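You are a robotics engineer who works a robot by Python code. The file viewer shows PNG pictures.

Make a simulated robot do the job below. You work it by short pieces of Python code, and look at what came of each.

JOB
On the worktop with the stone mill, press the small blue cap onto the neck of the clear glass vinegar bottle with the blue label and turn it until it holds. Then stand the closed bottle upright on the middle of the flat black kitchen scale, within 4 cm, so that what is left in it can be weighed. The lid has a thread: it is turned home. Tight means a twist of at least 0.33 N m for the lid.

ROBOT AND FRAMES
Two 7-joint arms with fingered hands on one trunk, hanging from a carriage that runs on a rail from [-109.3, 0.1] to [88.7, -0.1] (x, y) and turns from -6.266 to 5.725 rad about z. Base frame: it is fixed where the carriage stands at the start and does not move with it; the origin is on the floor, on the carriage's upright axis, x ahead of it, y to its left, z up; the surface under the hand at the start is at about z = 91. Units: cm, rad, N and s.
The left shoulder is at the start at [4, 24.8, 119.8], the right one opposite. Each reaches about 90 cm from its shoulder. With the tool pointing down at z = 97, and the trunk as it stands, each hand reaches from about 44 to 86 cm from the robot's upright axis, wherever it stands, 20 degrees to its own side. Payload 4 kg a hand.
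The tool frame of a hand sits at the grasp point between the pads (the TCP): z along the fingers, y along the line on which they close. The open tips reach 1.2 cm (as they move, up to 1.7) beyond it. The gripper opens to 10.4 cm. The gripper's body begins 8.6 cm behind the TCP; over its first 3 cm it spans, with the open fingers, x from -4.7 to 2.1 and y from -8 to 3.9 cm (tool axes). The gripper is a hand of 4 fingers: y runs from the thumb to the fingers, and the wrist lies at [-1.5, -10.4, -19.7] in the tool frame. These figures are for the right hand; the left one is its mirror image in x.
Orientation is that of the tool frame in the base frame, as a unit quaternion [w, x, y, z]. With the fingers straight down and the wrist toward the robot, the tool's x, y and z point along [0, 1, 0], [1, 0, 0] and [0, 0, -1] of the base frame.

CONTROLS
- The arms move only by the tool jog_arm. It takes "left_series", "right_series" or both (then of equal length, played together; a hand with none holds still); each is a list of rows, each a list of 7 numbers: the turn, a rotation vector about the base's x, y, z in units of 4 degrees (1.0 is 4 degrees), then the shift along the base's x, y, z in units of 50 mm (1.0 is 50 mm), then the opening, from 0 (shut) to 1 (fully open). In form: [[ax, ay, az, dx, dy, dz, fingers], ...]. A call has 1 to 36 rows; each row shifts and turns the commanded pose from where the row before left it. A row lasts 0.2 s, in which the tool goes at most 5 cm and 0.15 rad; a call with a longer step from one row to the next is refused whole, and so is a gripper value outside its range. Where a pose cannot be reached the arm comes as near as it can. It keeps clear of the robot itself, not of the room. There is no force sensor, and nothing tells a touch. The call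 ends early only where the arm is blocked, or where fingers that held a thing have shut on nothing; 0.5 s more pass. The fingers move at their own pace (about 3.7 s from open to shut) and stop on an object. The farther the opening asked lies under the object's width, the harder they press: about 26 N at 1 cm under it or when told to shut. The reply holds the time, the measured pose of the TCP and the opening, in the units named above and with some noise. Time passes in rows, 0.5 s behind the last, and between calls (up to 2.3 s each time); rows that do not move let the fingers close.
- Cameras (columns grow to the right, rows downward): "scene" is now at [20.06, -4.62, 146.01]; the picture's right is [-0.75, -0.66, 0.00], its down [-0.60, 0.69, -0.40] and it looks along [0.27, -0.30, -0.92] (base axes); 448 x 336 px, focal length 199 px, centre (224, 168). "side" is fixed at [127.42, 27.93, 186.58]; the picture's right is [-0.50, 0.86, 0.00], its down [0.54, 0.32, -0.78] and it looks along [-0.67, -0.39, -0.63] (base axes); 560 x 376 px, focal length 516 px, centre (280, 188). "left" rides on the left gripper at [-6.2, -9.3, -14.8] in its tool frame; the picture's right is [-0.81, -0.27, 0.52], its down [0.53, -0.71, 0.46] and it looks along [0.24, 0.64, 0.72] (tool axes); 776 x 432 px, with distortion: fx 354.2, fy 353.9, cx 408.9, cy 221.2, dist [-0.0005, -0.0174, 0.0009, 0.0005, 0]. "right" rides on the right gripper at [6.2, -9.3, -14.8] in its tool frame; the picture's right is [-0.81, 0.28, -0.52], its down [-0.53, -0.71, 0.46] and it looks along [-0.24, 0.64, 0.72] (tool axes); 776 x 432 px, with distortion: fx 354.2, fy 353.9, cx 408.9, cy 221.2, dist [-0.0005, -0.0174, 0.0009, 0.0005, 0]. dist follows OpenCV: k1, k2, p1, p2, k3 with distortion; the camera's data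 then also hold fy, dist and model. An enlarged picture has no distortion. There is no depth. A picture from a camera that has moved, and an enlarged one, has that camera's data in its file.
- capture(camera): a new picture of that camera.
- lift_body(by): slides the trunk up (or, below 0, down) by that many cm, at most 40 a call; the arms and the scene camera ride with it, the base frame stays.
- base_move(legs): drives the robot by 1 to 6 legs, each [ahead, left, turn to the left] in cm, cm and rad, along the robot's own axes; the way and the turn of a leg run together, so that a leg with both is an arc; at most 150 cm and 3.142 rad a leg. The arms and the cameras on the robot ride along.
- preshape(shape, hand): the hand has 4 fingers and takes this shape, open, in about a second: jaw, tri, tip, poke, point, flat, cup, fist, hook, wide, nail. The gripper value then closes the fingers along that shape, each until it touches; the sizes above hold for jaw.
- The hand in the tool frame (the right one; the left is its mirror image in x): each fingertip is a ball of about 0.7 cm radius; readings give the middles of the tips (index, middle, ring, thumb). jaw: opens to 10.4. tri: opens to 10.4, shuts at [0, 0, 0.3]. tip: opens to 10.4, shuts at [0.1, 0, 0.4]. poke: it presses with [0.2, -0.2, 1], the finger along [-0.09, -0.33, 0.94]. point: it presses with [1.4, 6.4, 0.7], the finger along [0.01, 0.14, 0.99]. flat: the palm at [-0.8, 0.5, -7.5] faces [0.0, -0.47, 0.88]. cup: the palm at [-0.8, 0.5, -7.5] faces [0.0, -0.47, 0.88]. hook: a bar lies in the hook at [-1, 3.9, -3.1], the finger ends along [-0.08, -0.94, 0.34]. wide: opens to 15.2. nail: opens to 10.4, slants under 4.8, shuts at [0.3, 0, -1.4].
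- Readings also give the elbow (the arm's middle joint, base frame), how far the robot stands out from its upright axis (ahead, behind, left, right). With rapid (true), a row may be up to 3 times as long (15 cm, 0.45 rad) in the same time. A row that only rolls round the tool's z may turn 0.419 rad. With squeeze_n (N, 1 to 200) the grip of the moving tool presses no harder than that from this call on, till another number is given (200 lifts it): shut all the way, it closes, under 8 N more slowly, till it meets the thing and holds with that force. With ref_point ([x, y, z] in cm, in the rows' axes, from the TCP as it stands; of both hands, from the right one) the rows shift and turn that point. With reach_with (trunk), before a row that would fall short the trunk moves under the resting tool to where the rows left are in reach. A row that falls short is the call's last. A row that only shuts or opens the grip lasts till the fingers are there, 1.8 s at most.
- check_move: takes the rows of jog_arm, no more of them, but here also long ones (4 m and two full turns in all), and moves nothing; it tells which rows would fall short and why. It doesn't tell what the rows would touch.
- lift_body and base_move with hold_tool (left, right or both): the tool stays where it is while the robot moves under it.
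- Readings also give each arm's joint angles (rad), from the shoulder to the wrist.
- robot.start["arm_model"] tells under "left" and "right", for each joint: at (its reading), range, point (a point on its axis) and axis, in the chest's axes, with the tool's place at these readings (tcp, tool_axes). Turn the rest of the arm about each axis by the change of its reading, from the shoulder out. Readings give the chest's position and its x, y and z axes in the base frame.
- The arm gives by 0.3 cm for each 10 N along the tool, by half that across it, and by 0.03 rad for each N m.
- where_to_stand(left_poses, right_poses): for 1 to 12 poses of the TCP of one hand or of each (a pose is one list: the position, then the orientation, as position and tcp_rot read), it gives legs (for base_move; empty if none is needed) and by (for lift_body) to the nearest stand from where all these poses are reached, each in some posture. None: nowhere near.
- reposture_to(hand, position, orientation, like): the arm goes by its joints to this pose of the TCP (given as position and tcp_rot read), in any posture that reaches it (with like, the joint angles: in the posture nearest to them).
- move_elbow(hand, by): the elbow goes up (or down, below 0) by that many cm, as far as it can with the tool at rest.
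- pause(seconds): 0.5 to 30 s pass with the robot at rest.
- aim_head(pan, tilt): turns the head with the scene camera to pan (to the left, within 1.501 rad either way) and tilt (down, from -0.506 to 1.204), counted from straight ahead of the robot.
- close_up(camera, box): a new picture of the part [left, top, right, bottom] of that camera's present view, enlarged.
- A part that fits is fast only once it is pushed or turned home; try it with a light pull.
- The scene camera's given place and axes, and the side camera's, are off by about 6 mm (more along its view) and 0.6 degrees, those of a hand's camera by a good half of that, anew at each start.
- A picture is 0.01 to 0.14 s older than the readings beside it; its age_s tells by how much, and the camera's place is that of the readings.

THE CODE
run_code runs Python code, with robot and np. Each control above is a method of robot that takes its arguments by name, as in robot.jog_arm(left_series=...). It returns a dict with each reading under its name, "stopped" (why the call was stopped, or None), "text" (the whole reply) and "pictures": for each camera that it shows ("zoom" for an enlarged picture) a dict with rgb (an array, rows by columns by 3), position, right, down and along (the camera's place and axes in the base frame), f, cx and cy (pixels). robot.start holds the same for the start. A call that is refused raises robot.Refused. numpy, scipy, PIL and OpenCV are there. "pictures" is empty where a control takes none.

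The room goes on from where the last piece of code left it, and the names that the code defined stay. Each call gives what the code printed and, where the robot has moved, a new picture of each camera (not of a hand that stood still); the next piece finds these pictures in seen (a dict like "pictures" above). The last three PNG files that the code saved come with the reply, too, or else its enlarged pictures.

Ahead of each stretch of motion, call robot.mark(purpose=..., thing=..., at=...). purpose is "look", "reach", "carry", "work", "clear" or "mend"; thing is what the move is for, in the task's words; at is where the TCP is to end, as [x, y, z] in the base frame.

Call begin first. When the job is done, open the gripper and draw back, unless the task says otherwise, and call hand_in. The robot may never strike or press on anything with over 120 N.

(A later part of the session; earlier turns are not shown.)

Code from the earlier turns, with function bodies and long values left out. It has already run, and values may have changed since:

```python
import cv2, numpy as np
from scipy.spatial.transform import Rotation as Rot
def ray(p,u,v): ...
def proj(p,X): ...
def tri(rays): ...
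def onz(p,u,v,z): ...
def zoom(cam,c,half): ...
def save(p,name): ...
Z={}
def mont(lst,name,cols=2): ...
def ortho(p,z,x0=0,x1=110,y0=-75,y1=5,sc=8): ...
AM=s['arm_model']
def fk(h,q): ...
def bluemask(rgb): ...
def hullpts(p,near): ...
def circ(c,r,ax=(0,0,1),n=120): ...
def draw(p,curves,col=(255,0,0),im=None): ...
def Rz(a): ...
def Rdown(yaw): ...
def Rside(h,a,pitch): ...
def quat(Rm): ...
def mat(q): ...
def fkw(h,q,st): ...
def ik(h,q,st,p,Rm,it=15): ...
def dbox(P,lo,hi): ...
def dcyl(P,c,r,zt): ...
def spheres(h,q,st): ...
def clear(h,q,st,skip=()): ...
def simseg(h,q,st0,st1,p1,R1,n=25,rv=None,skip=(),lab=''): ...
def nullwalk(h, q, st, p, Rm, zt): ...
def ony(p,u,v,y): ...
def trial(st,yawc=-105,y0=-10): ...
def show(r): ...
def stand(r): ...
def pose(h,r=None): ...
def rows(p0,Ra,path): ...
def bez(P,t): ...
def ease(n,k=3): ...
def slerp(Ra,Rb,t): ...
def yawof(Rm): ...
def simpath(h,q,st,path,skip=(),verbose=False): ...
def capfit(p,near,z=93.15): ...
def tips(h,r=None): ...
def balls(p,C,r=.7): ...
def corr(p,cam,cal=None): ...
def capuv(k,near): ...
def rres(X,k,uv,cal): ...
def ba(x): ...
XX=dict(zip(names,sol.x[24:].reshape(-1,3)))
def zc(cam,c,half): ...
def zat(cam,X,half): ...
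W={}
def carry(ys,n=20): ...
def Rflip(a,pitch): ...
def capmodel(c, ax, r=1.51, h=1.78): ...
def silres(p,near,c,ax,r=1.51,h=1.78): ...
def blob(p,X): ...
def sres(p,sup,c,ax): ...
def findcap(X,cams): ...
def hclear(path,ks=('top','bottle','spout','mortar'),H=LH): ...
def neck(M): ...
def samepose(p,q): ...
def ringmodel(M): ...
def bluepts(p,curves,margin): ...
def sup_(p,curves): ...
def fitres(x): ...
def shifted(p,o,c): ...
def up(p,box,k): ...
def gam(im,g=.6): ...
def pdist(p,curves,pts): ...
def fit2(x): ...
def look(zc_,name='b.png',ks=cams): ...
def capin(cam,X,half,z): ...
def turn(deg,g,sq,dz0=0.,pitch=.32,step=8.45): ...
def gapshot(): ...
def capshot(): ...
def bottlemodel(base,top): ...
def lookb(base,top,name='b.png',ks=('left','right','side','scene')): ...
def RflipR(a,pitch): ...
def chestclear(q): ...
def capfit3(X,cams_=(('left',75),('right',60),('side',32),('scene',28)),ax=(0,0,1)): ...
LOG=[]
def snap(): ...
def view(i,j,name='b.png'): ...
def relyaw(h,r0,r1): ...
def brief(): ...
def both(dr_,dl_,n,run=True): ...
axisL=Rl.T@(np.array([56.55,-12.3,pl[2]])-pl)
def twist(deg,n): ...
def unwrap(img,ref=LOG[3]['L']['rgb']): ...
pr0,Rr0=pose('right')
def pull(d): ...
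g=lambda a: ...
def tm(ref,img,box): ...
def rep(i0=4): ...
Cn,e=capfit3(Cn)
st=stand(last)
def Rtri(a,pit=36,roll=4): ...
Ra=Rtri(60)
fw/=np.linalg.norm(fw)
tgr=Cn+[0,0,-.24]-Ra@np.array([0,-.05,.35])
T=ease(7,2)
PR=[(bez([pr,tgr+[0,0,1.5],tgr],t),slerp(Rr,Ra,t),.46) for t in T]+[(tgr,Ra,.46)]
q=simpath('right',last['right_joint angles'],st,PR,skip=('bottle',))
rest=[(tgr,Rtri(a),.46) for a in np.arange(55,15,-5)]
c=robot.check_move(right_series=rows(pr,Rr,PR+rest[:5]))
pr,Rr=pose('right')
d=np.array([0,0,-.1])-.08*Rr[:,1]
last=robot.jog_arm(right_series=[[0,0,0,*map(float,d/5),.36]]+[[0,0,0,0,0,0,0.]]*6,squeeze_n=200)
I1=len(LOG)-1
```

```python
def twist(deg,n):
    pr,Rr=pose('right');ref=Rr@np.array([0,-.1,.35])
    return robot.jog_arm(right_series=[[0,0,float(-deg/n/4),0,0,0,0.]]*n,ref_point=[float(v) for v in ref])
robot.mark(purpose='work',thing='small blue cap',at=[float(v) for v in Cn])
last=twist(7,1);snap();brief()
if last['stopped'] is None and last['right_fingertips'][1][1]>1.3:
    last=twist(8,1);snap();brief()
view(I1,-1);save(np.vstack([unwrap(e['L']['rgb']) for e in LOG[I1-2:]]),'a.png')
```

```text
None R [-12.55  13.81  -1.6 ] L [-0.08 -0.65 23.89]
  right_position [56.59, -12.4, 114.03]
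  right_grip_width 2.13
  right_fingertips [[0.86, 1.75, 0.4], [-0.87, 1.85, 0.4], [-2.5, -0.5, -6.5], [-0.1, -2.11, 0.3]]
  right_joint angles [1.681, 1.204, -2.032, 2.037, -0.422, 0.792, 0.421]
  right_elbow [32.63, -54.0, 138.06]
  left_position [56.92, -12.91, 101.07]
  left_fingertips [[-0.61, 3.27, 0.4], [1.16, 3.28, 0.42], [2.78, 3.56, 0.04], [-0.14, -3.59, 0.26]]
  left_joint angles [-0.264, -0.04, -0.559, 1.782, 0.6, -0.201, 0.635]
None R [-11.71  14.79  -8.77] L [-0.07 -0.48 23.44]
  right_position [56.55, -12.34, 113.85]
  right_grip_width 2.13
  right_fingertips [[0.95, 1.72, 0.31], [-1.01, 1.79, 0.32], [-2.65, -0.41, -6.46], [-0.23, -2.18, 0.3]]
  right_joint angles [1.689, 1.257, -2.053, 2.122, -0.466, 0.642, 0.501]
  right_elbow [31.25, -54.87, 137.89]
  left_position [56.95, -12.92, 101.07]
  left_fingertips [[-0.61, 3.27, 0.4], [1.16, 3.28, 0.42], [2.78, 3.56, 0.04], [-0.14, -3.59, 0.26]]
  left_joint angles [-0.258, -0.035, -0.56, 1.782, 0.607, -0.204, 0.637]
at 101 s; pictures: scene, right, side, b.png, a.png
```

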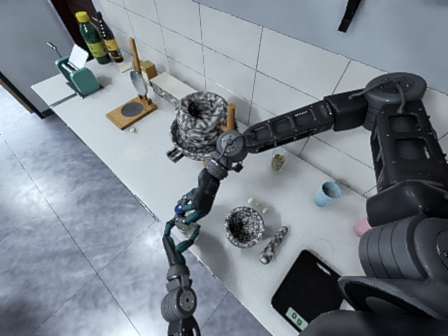

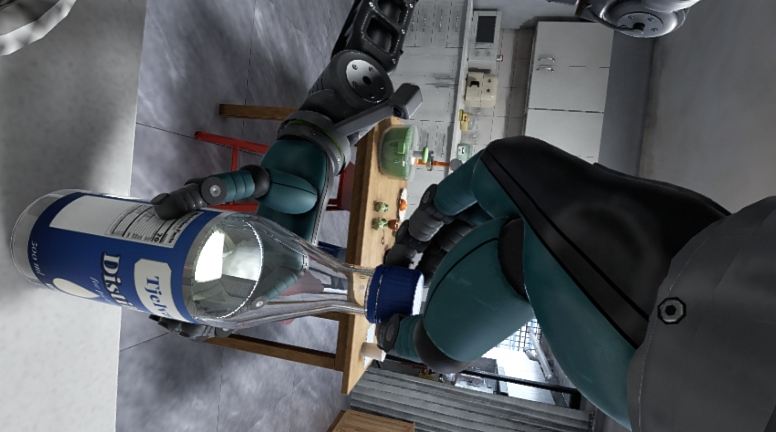

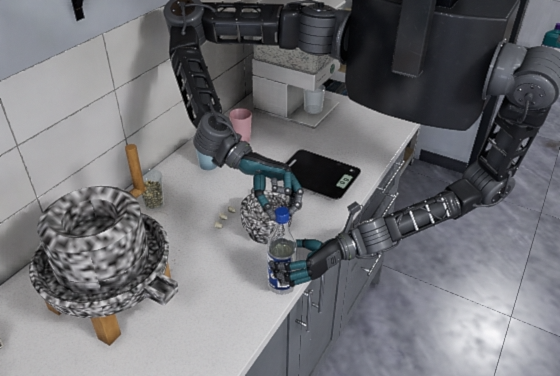

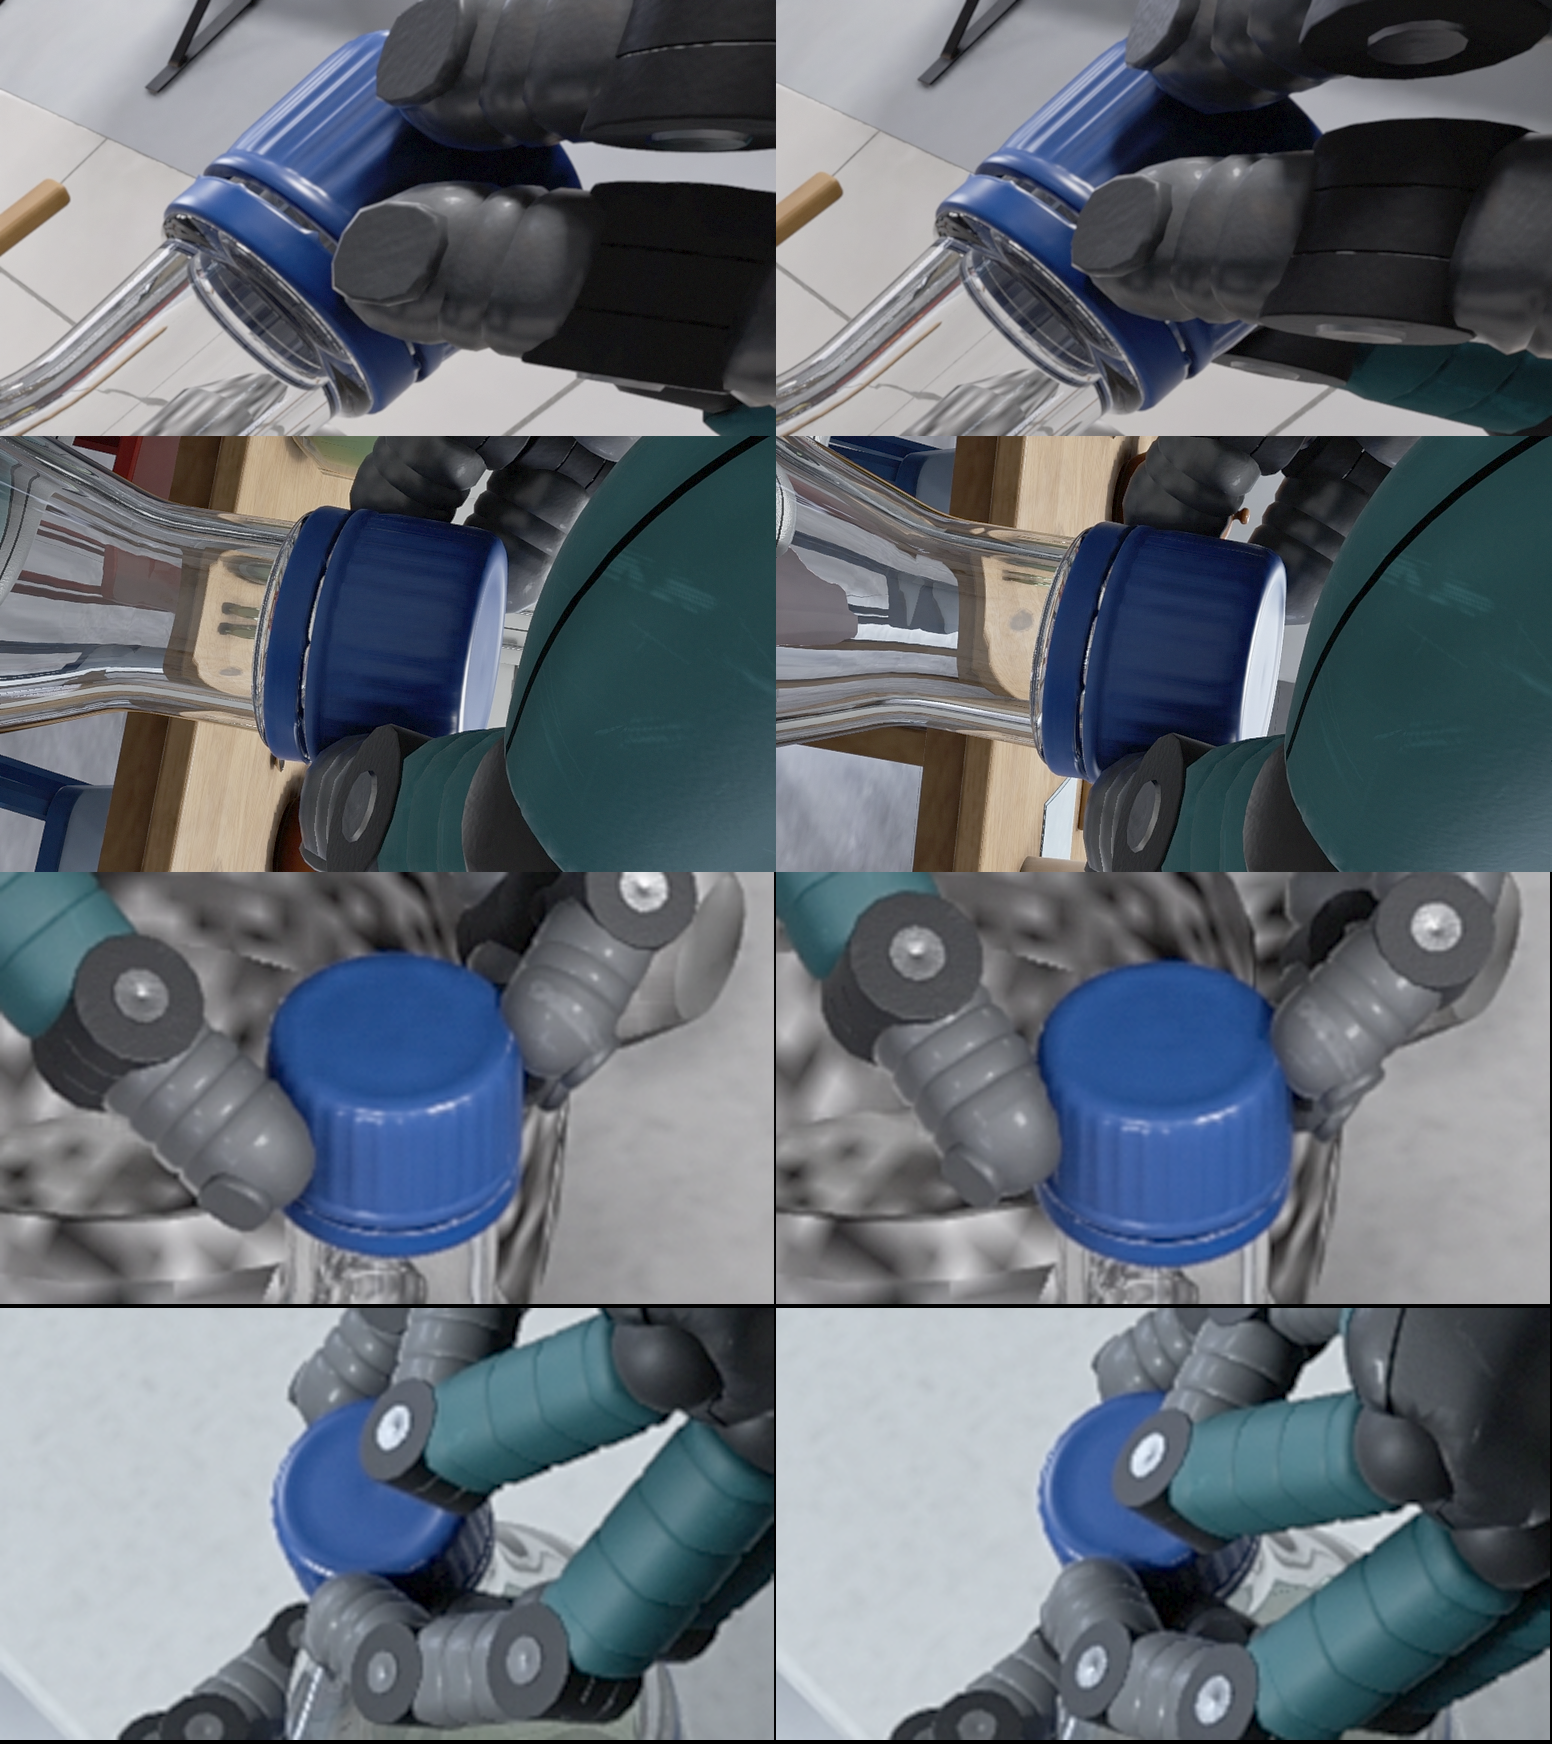

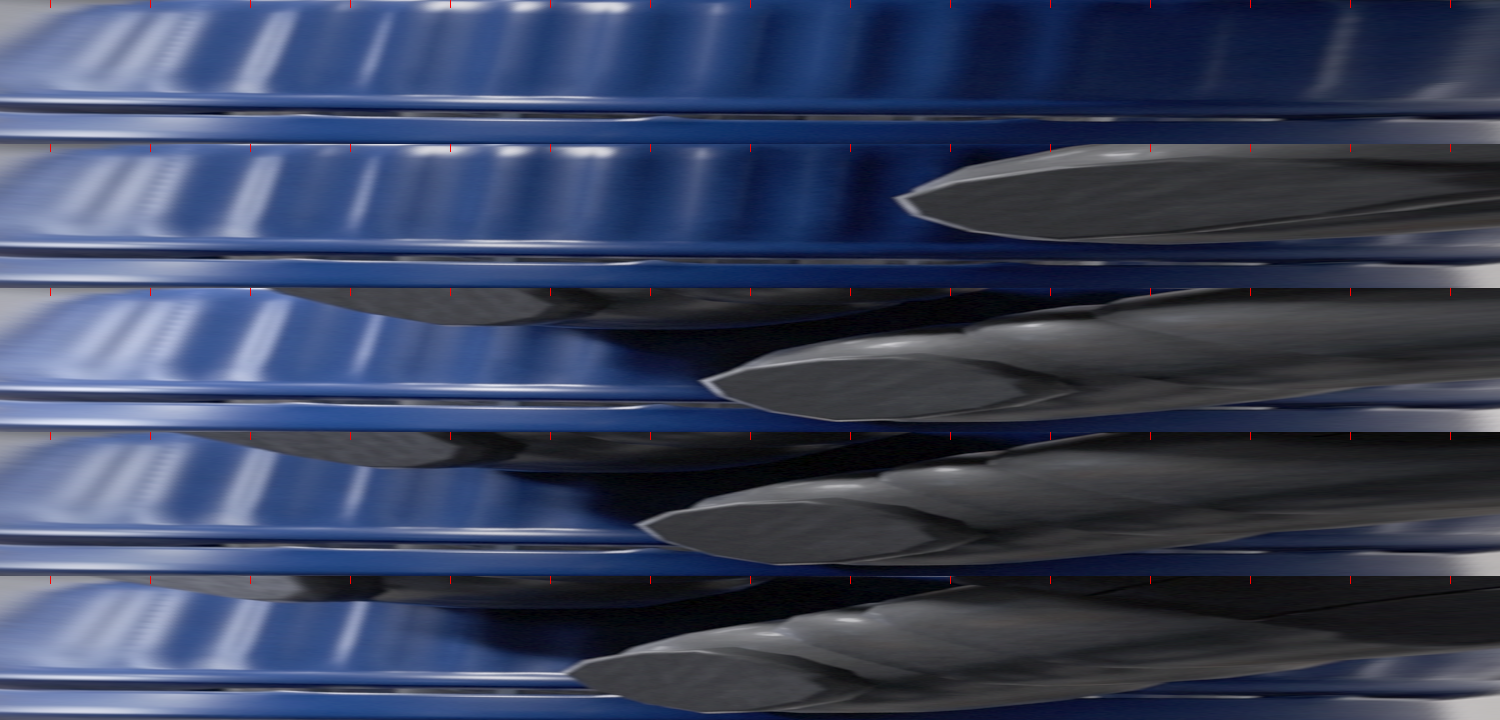

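```python
robot.mark(purpose='work',thing='small blue cap',at=[float(v) for v in Cn])
pr,Rr=pose('right');ref=Rr@np.array([0,-.1,.35])
last=robot.jog_arm(right_series=[[0,0,-6/4,0,0,-.06/5,0.]]*2,ref_point=[float(v) for v in ref]);snap();brief()
view(-2,-1);save(np.vstack([unwrap(e['L']['rgb']) for e in LOG[I1:]]),'a.png')
```

```text
None R [ -9.96  15.78 -20.91] L [-0.14 -0.52 23.26]
  right_position [56.38, -12.36, 113.87]
  right_grip_width 2.02
  right_fingertips [[1.05, 1.59, 0.32], [-0.83, 1.72, 0.29], [-2.65, -0.41, -6.46], [-0.23, -2.18, 0.3]]
  right_joint angles [1.738, 1.321, -2.128, 2.258, -0.6, 0.379, 0.691]
  right_elbow [29.24, -55.56, 137.96]
  left_position [56.89, -13.0, 101.07]
  left_fingertips [[-0.7, 3.3, 0.41], [1.16, 3.28, 0.42], [2.78, 3.56, 0.04], [-0.14, -3.59, 0.26]]
  left_joint angles [-0.255, -0.031, -0.564, 1.78, 0.609, -0.204, 0.637]
at 102 s; pictures: scene, right, side, b.png, a.png
```

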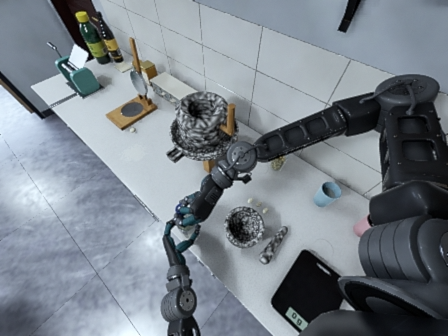

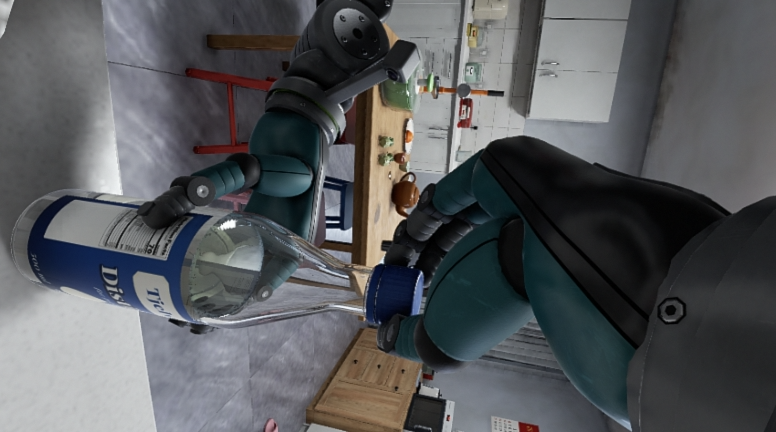

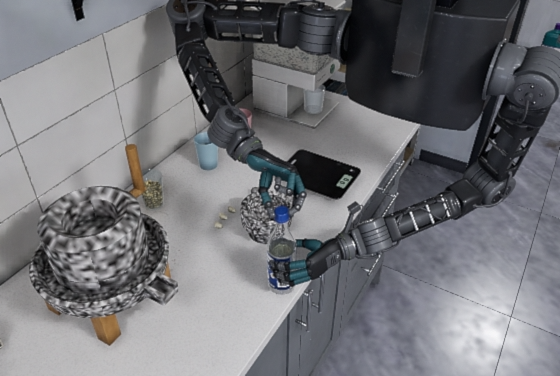

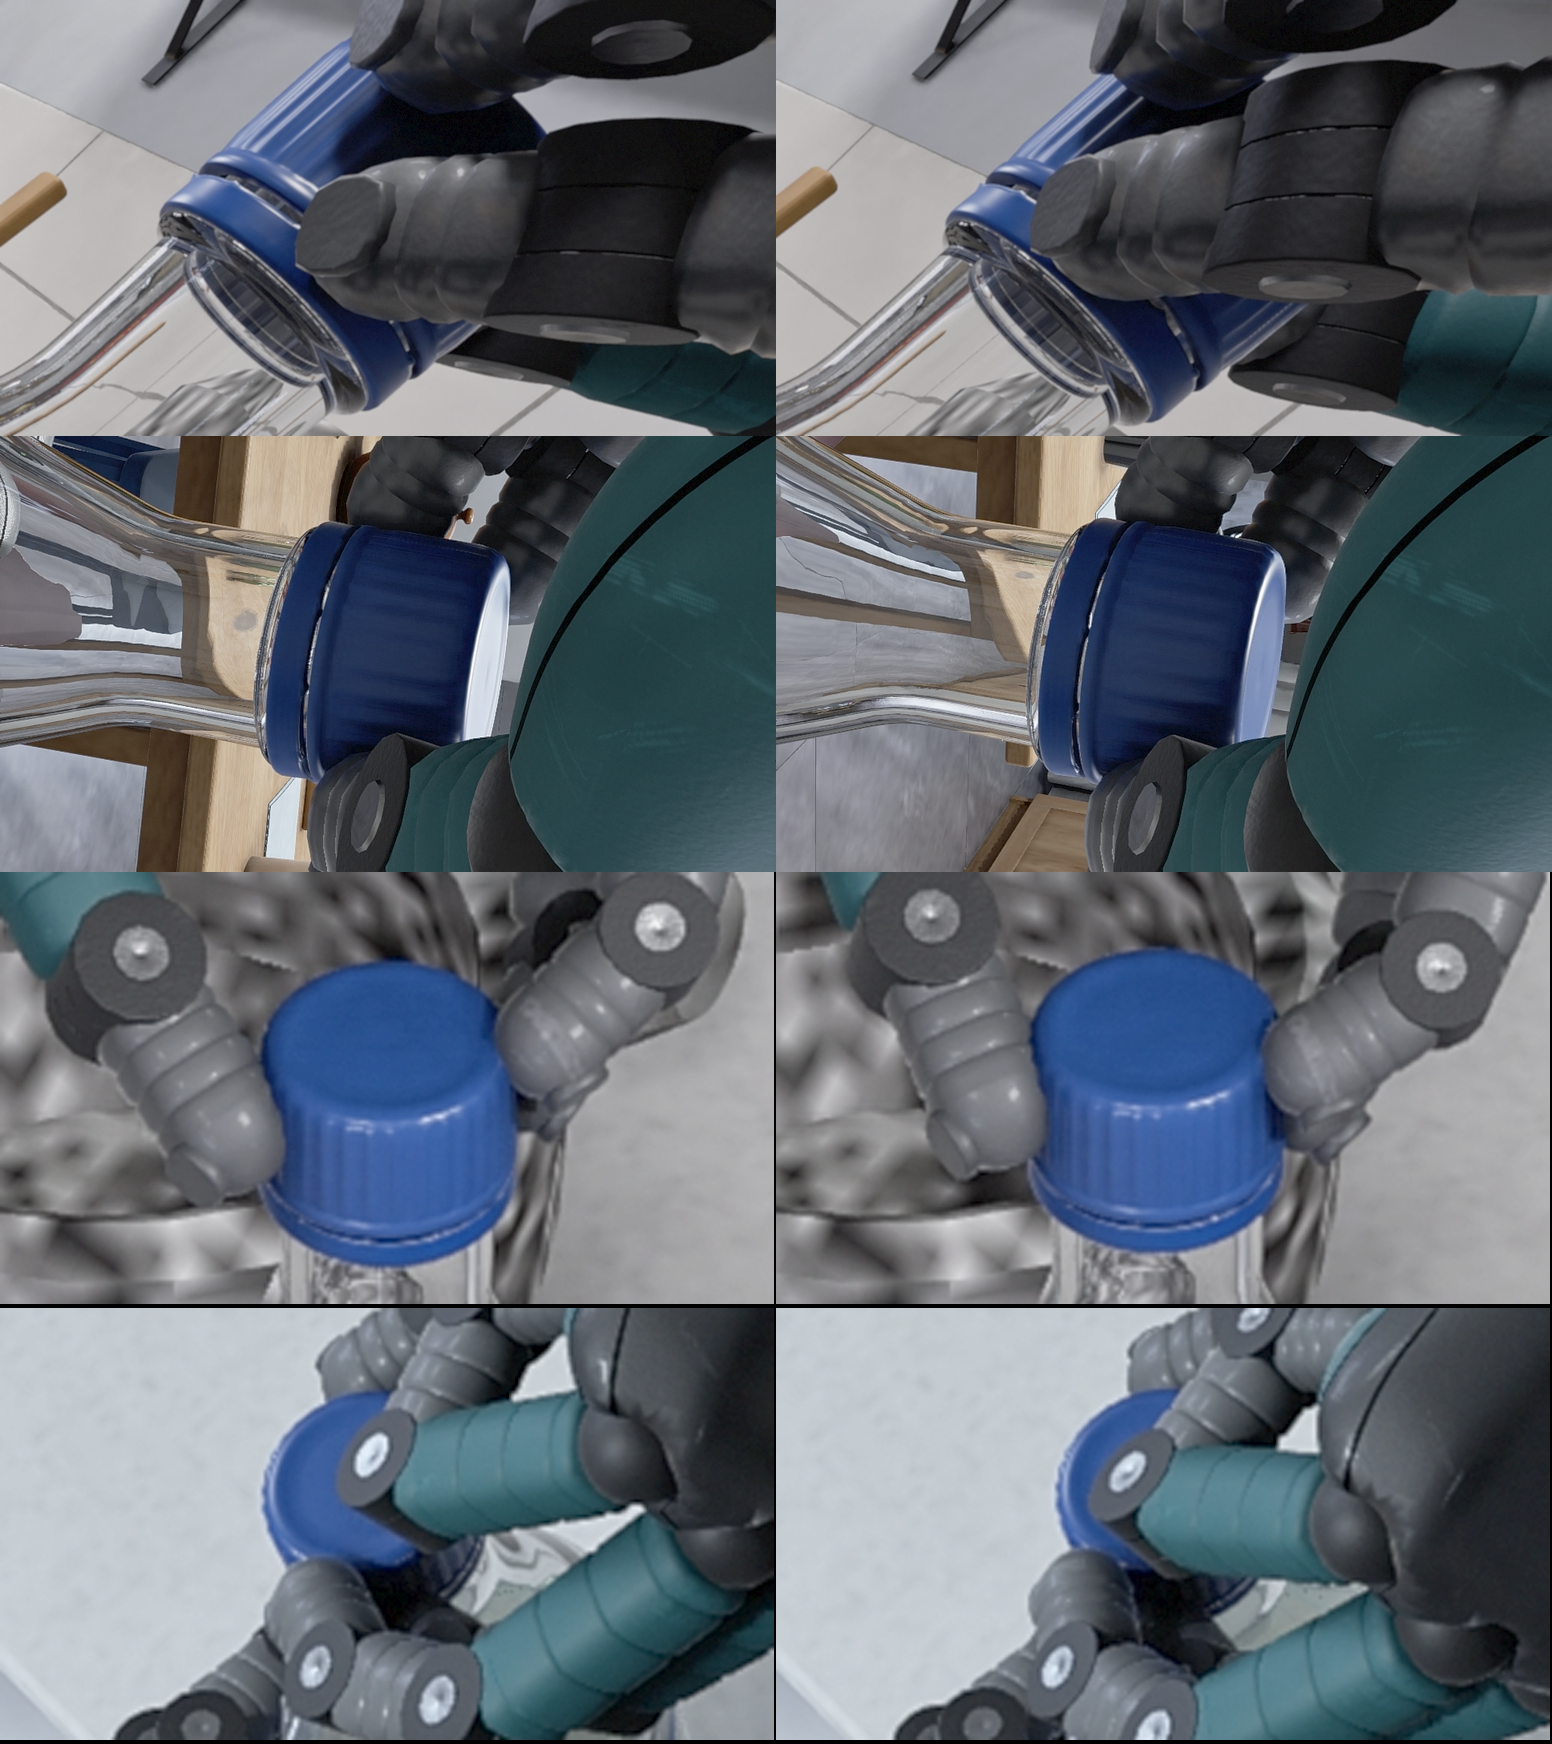

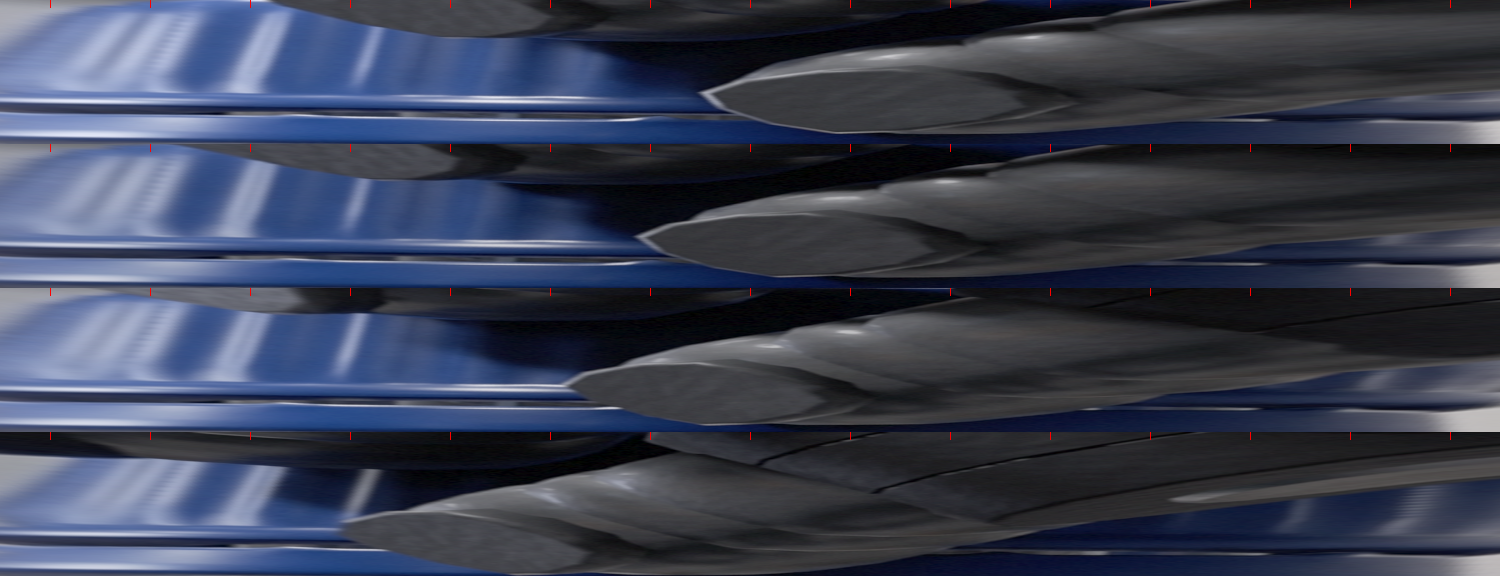

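```python
P={c:corr(robot.capture(camera=c)['pictures'][c],c) for c in ('scene','side','left','right')}
mont([P['scene'],P['side'],P['left'],P['right']],'all.png')
lookb((56.6,-12.25,91.12),(56.8,-12.3,113.96))
```

```text
at 102 s; pictures: all.png, b.png
```

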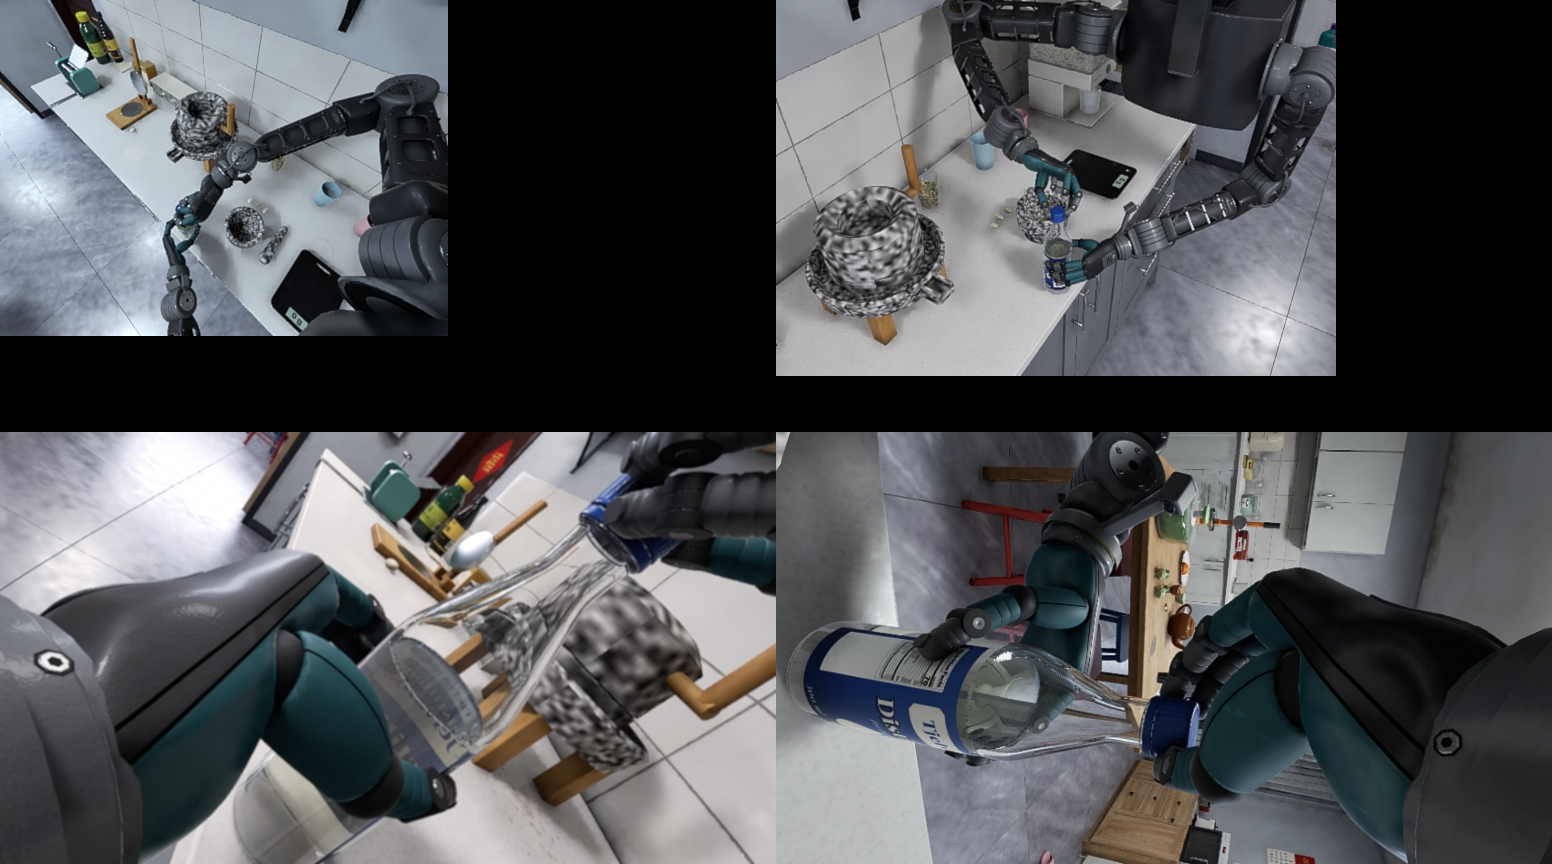

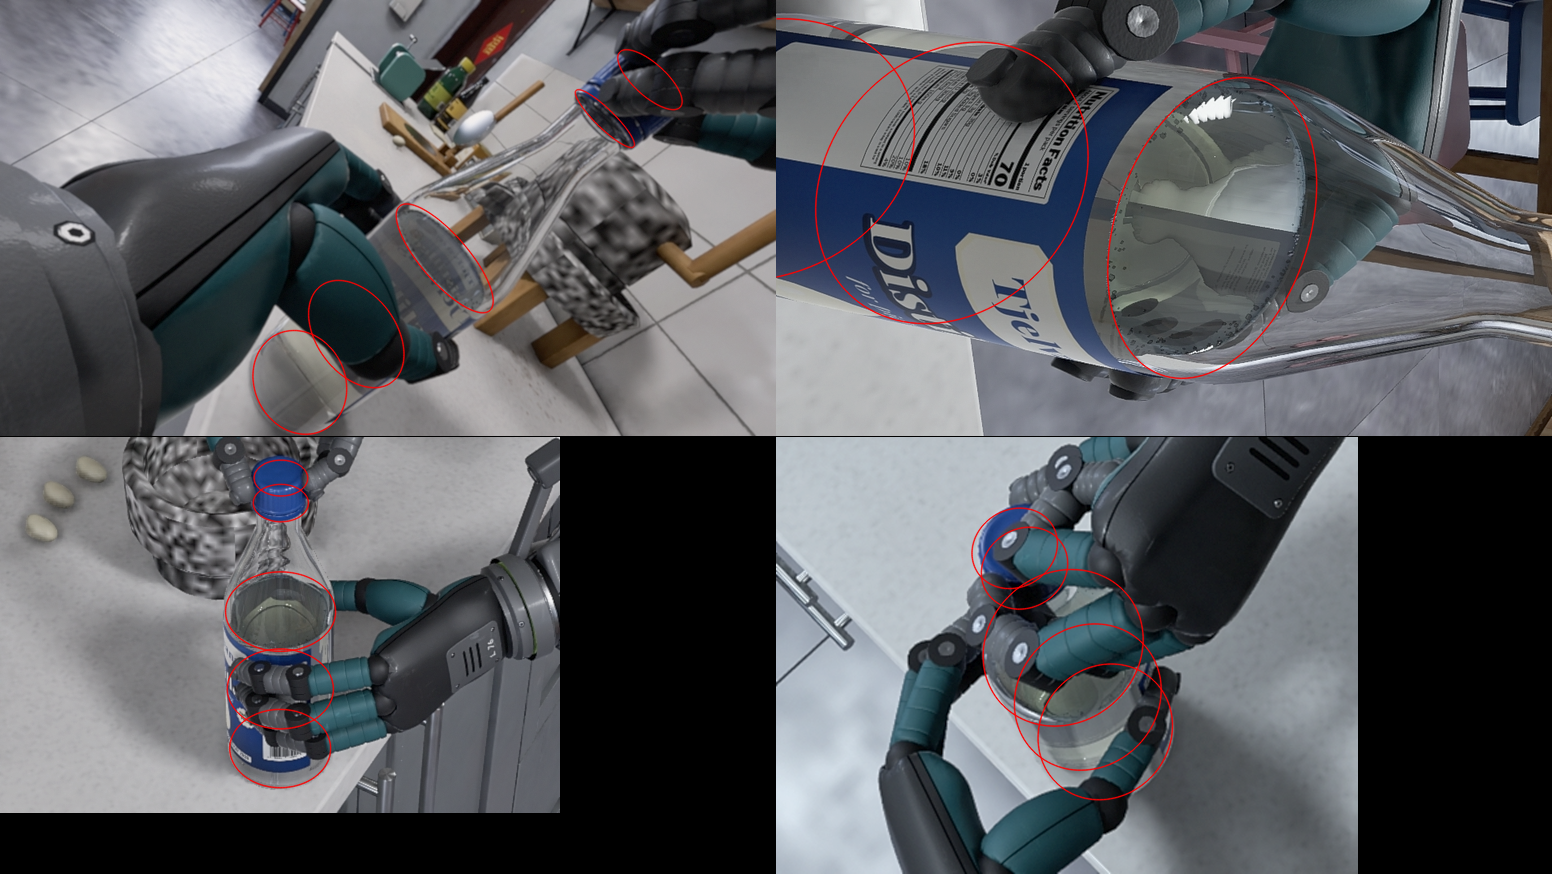

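```python
print(len(LOG))
for L in LOG:
    r=L['r'];print(r.get('time'),r['left_joint angles'],r['left_position'],relyaw('left',LOG[0]['r'],r),relyaw('right',LOG[0]['r'],r),r['right_fingertips'],r['left_fingertips'])
def avg(n=30):
    rs=[robot.capture(camera='scene') for _ in range(n)]
    out={}
    for k in('left_position','left_tcp_rot','left_fingertips','left_joint angles','right_position','right_tcp_rot','right_fingertips','right_joint angles','time'):
        if k in rs[0]:
            a=np.array([r[k] for r in rs],float);out[k]=a.mean(0);out[k+'_sd']=a.std(0)
    return out
A0=avg(10)
for k,v in A0.items():print(k,np.round(v,4).tolist())
```

```text
15
81.0 [0.318, 0.429, -1.04, 1.679, 1.604, -0.129, 0.298] [56.7, -13.04, 101.16] [0. 0. 0.] [0. 0. 0.] [[0.1, 1.76, 0.28], [-0.89, -0.3, -5.66], [-2.54, -0.6, -6.3], [0.02, -2.02, 0.25]] [[-0.69, 3.18, 0.48], [0.95, 3.34, 0.35], [2.72, 3.47, -0.06], [0.0, -3.65, 0.34]]
82.0 [0.318, 0.428, -1.038, 1.677, 1.611, -0.136, 0.29] [56.5, -13.22, 101.36] [ 0.12  0.02 -0.34] [ -0.19   0.18 -16.  ] [[0.05, 1.72, 0.18], [-0.9, -0.22, -5.82], [-2.49, -0.48, -6.43], [-0.05, -2.22, 0.34]] [[-0.69, 3.18, 0.48], [0.97, 3.36, 0.37], [2.72, 3.47, -0.06], [0.0, -3.65, 0.34]]
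83.6 [-0.267, -0.038, -0.564, 1.791, 0.602, -0.213, 0.637] [56.55, -13.23, 101.21] [-0.16 -0.23 23.35] [ -0.2   -0.17 -22.1 ] [[0.1, 1.22, 0.21], [-0.92, -0.34, -5.92], [-2.5, -0.4, -6.53], [0.01, -1.63, 0.08]] [[-0.7, 3.03, 0.36], [0.9, 3.18, 0.42], [2.62, 3.4, -0.16], [0.17, -3.93, 0.33]]
85.9 [-0.269, -0.045, -0.553, 1.787, 0.597, -0.213, 0.639] [56.9, -12.86, 101.13] [-0.03 -0.06 23.84] [-0.34  0.2   2.14] [[-0.03, 3.16, 0.42], [-0.86, -0.44, -4.68], [-2.48, -0.73, -5.57], [0.2, -3.31, 0.32]] [[-0.62, 3.14, 0.34], [1.01, 3.28, 0.45], [2.67, 3.42, 0.04], [-0.07, -3.7, 0.32]]
88.4 [-0.271, -0.049, -0.552, 1.787, 0.595, -0.216, 0.639] [56.85, -12.89, 101.15] [-1.000e-02  1.700e-01  2.386e+01] [-0.49  0.09  1.94] [[0.04, 1.86, 0.35], [-0.8, -0.42, -5.79], [-2.41, -0.55, -6.5], [0.05, -2.14, 0.34]] [[-0.62, 3.14, 0.34], [1.01, 3.28, 0.45], [2.67, 3.42, 0.04], [-0.14, -3.68, 0.36]]
89.4 [-0.269, -0.047, -0.552, 1.789, 0.599, -0.22, 0.641] [56.89, -12.87, 101.15] [-0.07  0.24 23.8 ] [-0.43  0.49 -5.16] [[-0.03, 1.8, 0.38], [-0.79, -0.33, -5.81], [-2.61, -0.57, -6.58], [0.05, -2.14, 0.34]] [[-0.62, 3.14, 0.34], [1.01, 3.28, 0.45], [2.67, 3.42, 0.04], [0.01, -3.68, 0.35]]
90.3 [-0.267, -0.047, -0.552, 1.789, 0.599, -0.222, 0.641] [56.88, -12.87, 101.17] [-1.000e-02  3.100e-01  2.363e+01] [-0.33  0.   -4.96] [[0.09, 1.66, 0.35], [-0.79, -0.33, -5.81], [-2.61, -0.57, -6.58], [0.16, -2.22, 0.39]] [[-0.75, 3.2, 0.4], [1.01, 3.28, 0.45], [2.67, 3.42, 0.04], [0.01, -3.68, 0.35]]
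91.3 [-0.267, -0.047, -0.552, 1.787, 0.6, -0.222, 0.641] [56.89, -12.87, 101.16] [ 0.05  0.24 23.69] [-0.22 -0.01 -4.86] [[0.12, 1.83, 0.29], [-0.85, -0.17, -5.84], [-2.61, -0.57, -6.58], [0.26, -2.17, 0.33]] [[-0.75, 3.2, 0.4], [1.01, 3.28, 0.45], [2.67, 3.42, 0.04], [0.01, -3.68, 0.35]]
92.0 [-0.267, -0.047, -0.552, 1.791, 0.6, -0.223, 0.642] [57.06, -12.98, 101.42] [-0.3   0.27 23.68] [-0.25  0.05 -4.9 ] [[0.33, 1.71, 0.33], [-0.85, -0.17, -5.84], [-2.61, -0.57, -6.58], [0.44, -2.23, 0.29]] [[-0.75, 3.2, 0.4], [1.01, 3.28, 0.45], [2.67, 3.42, 0.04], [-0.06, -3.67, 0.33]]
93.8 [-0.267, -0.045, -0.557, 1.782, 0.597, -0.199, 0.634] [56.9, -12.96, 101.04] [ 0.08 -0.62 24.06] [-0.08  0.03 -5.09] [[0.14, 0.74, 0.5], [-0.92, -0.39, -4.81], [-2.5, -0.85, -5.52], [-0.07, -0.58, 0.35]] [[-0.75, 3.2, 0.4], [1.16, 3.28, 0.42], [2.71, 3.52, -0.01], [-0.06, -3.67, 0.33]]
97.4 [-0.267, -0.044, -0.559, 1.78, 0.597, -0.199, 0.634] [56.92, -12.95, 101.04] [ 0.08 -0.62 24.06] [-13.3   12.98   5.18] [[0.92, 3.03, 0.42], [-0.84, 3.11, 0.35], [-2.5, -0.69, -5.52], [0.02, -3.11, 0.33]] [[-0.7, 3.3, 0.41], [1.16, 3.28, 0.42], [2.71, 3.52, -0.01], [-0.22, -3.59, 0.29]]
99.9 [-0.265, -0.044, -0.559, 1.782, 0.599, -0.197, 0.634] [56.89, -12.95, 101.06] [-0.09 -0.67 24.12] [-13.37  13.12   5.16] [[0.79, 1.78, 0.44], [-0.87, 1.85, 0.4], [-2.5, -0.5, -6.5], [0.05, -2.1, 0.28]] [[-0.61, 3.15, 0.45], [1.16, 3.28, 0.42], [2.78, 3.56, 0.04], [-0.08, -3.7, 0.35]]
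100.7 [-0.264, -0.04, -0.559, 1.782, 0.6, -0.201, 0.635] [56.92, -12.91, 101.07] [-0.08 -0.65 23.89] [-12.55  13.81  -1.6 ] [[0.86, 1.75, 0.4], [-0.87, 1.85, 0.4], [-2.5, -0.5, -6.5], [-0.1, -2.11, 0.3]] [[-0.61, 3.27, 0.4], [1.16, 3.28, 0.42], [2.78, 3.56, 0.04], [-0.14, -3.59, 0.26]]
101.3 [-0.258, -0.035, -0.56, 1.782, 0.607, -0.204, 0.637] [56.95, -12.92, 101.07] [-0.07 -0.48 23.44] [-11.71  14.79  -8.77] [[0.95, 1.72, 0.31], [-1.01, 1.79, 0.32], [-2.65, -0.41, -6.46], [-0.23, -2.18, 0.3]] [[-0.61, 3.27, 0.4], [1.16, 3.28, 0.42], [2.78, 3.56, 0.04], [-0.14, -3.59, 0.26]]
102.2 [-0.255, -0.031, -0.564, 1.78, 0.609, -0.204, 0.637] [56.89, -13.0, 101.07] [-0.14 -0.52 23.26] [ -9.96  15.78 -20.91] [[1.05, 1.59, 0.32], [-0.83, 1.72, 0.29], [-2.65, -0.41, -6.46], [-0.23, -2.18, 0.3]] [[-0.7, 3.3, 0.41], [1.16, 3.28, 0.42], [2.78, 3.56, 0.04], [-0.14, -3.59, 0.26]]
at 102 s; pictures: none, as the robot has not moved
```

```python
print('right turned',relyaw('right',LOG[11]['r'],LOG[14]['r']),'left',relyaw('left',LOG[11]['r'],LOG[14]['r']))
st=stand(last);print(st, AM['left']['range'],AM['right']['range'])
pr,Rr=pose('right');pl,Rl=pose('left')
for d,a,pt in(((0,0,16),33,36),((2,-2,16),25,25),((4,0,17),35,20),((5,2,17),40,20),((3,0,17),45,25)):
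    path=[(pr+np.array(d)*t,slerp(Rr,RflipR(a,pt),t),.6) for t in ease(8,2)]
    print(d,a,pt);simpath('right',last['right_joint angles'],st,path,skip=('bottle',))
cL=pl+Rl@axisL;print('cL',cL)
SC=np.array([14.5,-24.2])
for da in(-25,-35,-45,-55):
    Pts=[cL,cL+[0,0,9],cL+[-20,4,5],[SC[0]+1,-12,108],[*SC,109],[*SC,104.2]]
    path=[]
    for t in ease(26,5):
        c=bez(Pts,t);Rm=Rz(da*(3*t*t-2*t**3))@Rl;path.append((c-Rm@axisL,Rm,.35))
    print(da);simpath('left',last['left_joint angles'],st,path,skip=('bottle',),verbose=(da==-45))
    print(robot.check_move(left_series=rows(pl,Rl,path))['text'][:400])
```

```text
right turned [  0.13  -0.12 -26.31] left [-0.07  0.14 -0.86]
(13.99, np.float64(0.2692881808645287), 137.92) [[-1.15192, 2.96706], [-0.40143, 2.56563], [-2.56563, 2.56563], [0.03491, 2.51327], [-2.86234, 2.86234], [-2.00713, 2.00713], [-3.00197, 3.00197]] [[-1.15192, 2.96706], [-0.40143, 2.56563], [-2.56563, 2.56563], [0.03491, 2.51327], [-2.86234, 2.86234], [-2.00713, 2.00713], [-3.00197, 3.00197]]
(0, 0, 16) 33 36
  right err 0.000 jump 0.11 q [ 2.19  1.37 -2.06  2.34 -0.8   0.61  1.28] elb [ 26. -56. 142.] {'wall': 5.9}
(2, -2, 16) 25 25
  right err 0.000 jump 0.09 q [ 2.13  1.5  -2.08  2.42 -0.97  0.41  1.26] elb [ 23. -57. 139.] {'wall': 5.0}
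(4, 0, 17) 35 20
  right err 0.000 jump 0.04 q [ 1.94  1.39 -1.92  2.27 -0.51  0.48  0.71] elb [ 27. -56. 140.] {'wall': 5.8}
(5, 2, 17) 40 20
  right err 0.000 jump 0.04 q [ 1.88  1.29 -1.87  2.19 -0.41  0.53  0.6 ] elb [ 30. -55. 141.] {'wall': 6.3}
(3, 0, 17) 45 25
  right err 0.000 jump 0.05 q [ 1.94  1.33 -1.89  2.16 -0.42  0.72  0.67] elb [ 28. -56. 141.] {'wall': 6.1}
cL [ 56.56760933 -12.1369035  101.06464394]
-25
  left err 0.000 jump 0.06 q [-0.79  0.2  -1.14  1.92  0.37  0.04  0.41] elb [ -4.  28. 114.] {'top': 6.7, 'mortar': 5.6}
every row is in reach
left fingertips at the last pose, as now bent (base frame): [[17.6, -26.3, 104.9], [17.7, -25.9, 103.1], [18.1, -25.3, 101.5], [10.9, -24.7, 104.1]]
-35
  left err 0.000 jump 0.06 q [-0.63  0.25 -1.19  1.97  0.49 -0.13  0.42] elb [ -0.  30. 111.] {'top': 6.7, 'mortar': 5.6}
every row is in reach
left fingertips at the last pose, as now bent (base frame): [[17.2, -26.8, 104.9], [17.4, -26.5, 103.1], [17.9, -25.9, 101.5], [10.9, -24.1, 104.1]]
-45
[ 56.9 -13.  101.5] 13 [-0.26 -0.04 -0.56  1.79  0.61 -0.21  0.64] [ 12.  22. 106.] 0.0
[ 56.7 -13.  102.2] 13 [-0.27 -0.05 -0.55  1.82  0.59 -0.24  0.64] [ 12.  22. 106.] 0.0
[ 56.3 -12.9 103.2] 13 [-0.29 -0.06 -0.55  1.85  0.57 -0.27  0.64] [ 11.  21. 106.] 0.0
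[ 55.4 -12.8 104.2] 12 [-0.32 -0.06 -0.55  1.9   0.56 -0.3   0.64] [ 10.  21. 106.] 0.0
[ 53.6 -12.5 105.2] 11 [-0.36 -0.04 -0.56  1.97  0.55 -0.33  0.64] [  9.  22. 107.] 0.0
[ 51.4 -12.3 106. ] 9 [-0.41 -0.   -0.58  2.03  0.56 -0.35  0.64] [  7.  23. 107.] 0.0
[ 48.7 -12.2 106.5] 7 [-0.45  0.05 -0.6   2.09  0.57 -0.35  0.63] [  6.  25. 108.] 0.0
[ 45.7 -12.1 106.8] 5 [-0.5   0.11 -0.63  2.15  0.58 -0.34  0.62] [  4.  26. 108.] 0.0
[ 42.5 -12.2 107.1] 2 [-0.54  0.17 -0.67  2.19  0.6  -0.32  0.61] [  3.  28. 109.] 0.0
[ 39.3 -12.4 107.3] 0 [-0.58  0.24 -0.71  2.23  0.61 -0.3   0.59] [  2.  30. 110.] 0.0
[ 35.9 -12.8 107.4] -3 [-0.61  0.3  -0.76  2.26  0.61 -0.28  0.58] [  2.  32. 111.] 0.0
[ 32.7 -13.3 107.5] -6 [-0.63  0.35 -0.81  2.28  0.62 -0.25  0.55] [  1.  34. 111.] 0.0
[ 29.6 -14.  107.5] -9 [-0.64  0.39 -0.86  2.29  0.61 -0.24  0.53] [  1.  35. 112.] 0.0
[ 26.6 -14.9 107.6] -12 [-0.65  0.42 -0.92  2.28  0.61 -0.23  0.51] [  1.  36. 112.] 0.0
[ 24.  -15.9 107.6] -15 [-0.65  0.43 -0.97  2.27  0.6  -0.23  0.49] [  1.  36. 112.] 0.0
[ 21.6 -17.1 107.6] -18 [-0.64  0.42 -1.03  2.26  0.59 -0.24  0.47] [  1.  36. 112.] 0.0
[ 19.5 -18.3 107.5] -21 [-0.63  0.41 -1.07  2.23  0.58 -0.25  0.45] [  1.  35. 112.] 0.0
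[ 17.8 -19.6 107.4] -24 [-0.61  0.39 -1.11  2.2   0.58 -0.27  0.44] [  1.  34. 112.] 0.0
[ 16.5 -20.9 107.2] -26 [-0.59  0.36 -1.15  2.17  0.58 -0.29  0.43] [  1.  34. 111.] 0.0
[ 15.4 -22.2 106.9] -28 [-0.57  0.33 -1.17  2.13  0.58 -0.31  0.42] [  2.  33. 111.] 0.0
[ 14.8 -23.3 106.5] -30 [-0.54  0.31 -1.2   2.09  0.59 -0.32  0.42] [  2.  32. 110.] 0.0
[ 14.3 -24.2 105.9] -31 [-0.51  0.28 -1.22  2.06  0.6  -0.32  0.42] [  3.  31. 110.] 0.0
[ 14.2 -24.7 105.3] -32 [-0.49  0.27 -1.23  2.03  0.62 -0.31  0.41] [  4.  31. 109.] 0.0
[ 14.1 -25.  104.8] -32 [-0.47  0.27 -1.24  2.01  0.64 -0.3   0.41] [  4.  31. 109.] 0.0
[ 14.1 -25.  104.4] -32 [-0.46  0.27 -1.25  1.99  0.65 -0.29  0.41] [  5.  31. 109.] 0.0
[ 14.1 -25.  104.2] -32 [-0.45  0.27 -1.25  1.99  0.65 -0.28  0.41] [  5.  31. 109.] 0.0
  left err 0.000 jump 0.06 q [-0.45  0.27 -1.25  1.99  0.65 -0.28  0.41] elb [  5.  31. 109.] {'top': 6.7, 'mortar': 5.6}
every row is in reach
left fingertips at the last pose, as now bent (base frame): [[16.7, -27.2, 104.9], [16.9, -26.9, 103.1], [17.5, -26.4, 101.5], [10.9, -23.4, 104.1]]
-55
  left err 0.000 jump 0.07 q [-0.27  0.27 -1.3   1.98  0.85 -0.41  0.36] elb [ 10.  31. 107.] {'top': 6.7, 'mortar': 5.6}
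every row is in reach
left fingertips at the last pose, as now bent (base frame): [[16.2, -27.5, 104.9], [16.5, -27.3, 103.1], [17.1, -26.9, 101.5], [11.1, -22.8, 104.1]]
at 102 s; pictures: scene, side
```

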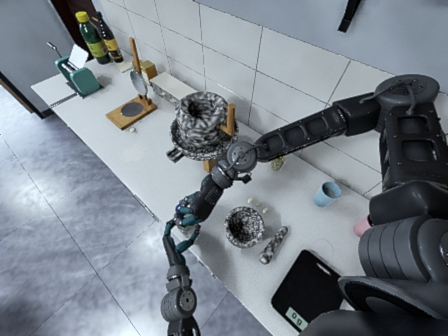

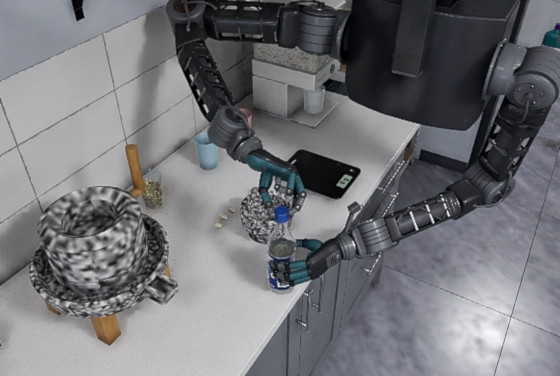

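```python
ps=zat('side',[14.5,-24.2,92.9],50);pc=zat('scene',[14.5,-24.2,92.9],60)
W['sc_side']=ps;W['sc_scene']=pc
cs=[circ(np.array([14.5,-24.2,92.9]),r,np.array([0,0,1.])) for r in(.3,4)]
mont([draw(ps,cs,im=gam(ps['rgb'],.6)),draw(pc,cs,im=gam(pc['rgb'],.6)),draw(W['scaleR'],cs,im=gam(W['scaleR']['rgb'],.6)),draw(corr(Z['scene_s'],'scene'),cs,im=gam(Z['scene_s']['rgb'],.6))],'s.png')
print({k:np.round(v,2) for k,v in XX.items() if k.startswith('s')} if isinstance(XX,dict) else XX)
```

```text
{'s1': array([ 17.59, -16.74,  92.91]), 's2': array([ 11.5 , -14.36,  92.91]), 's3': array([ 14.51, -33.21,  92.91])}
at 102 s; pictures: s.png
```

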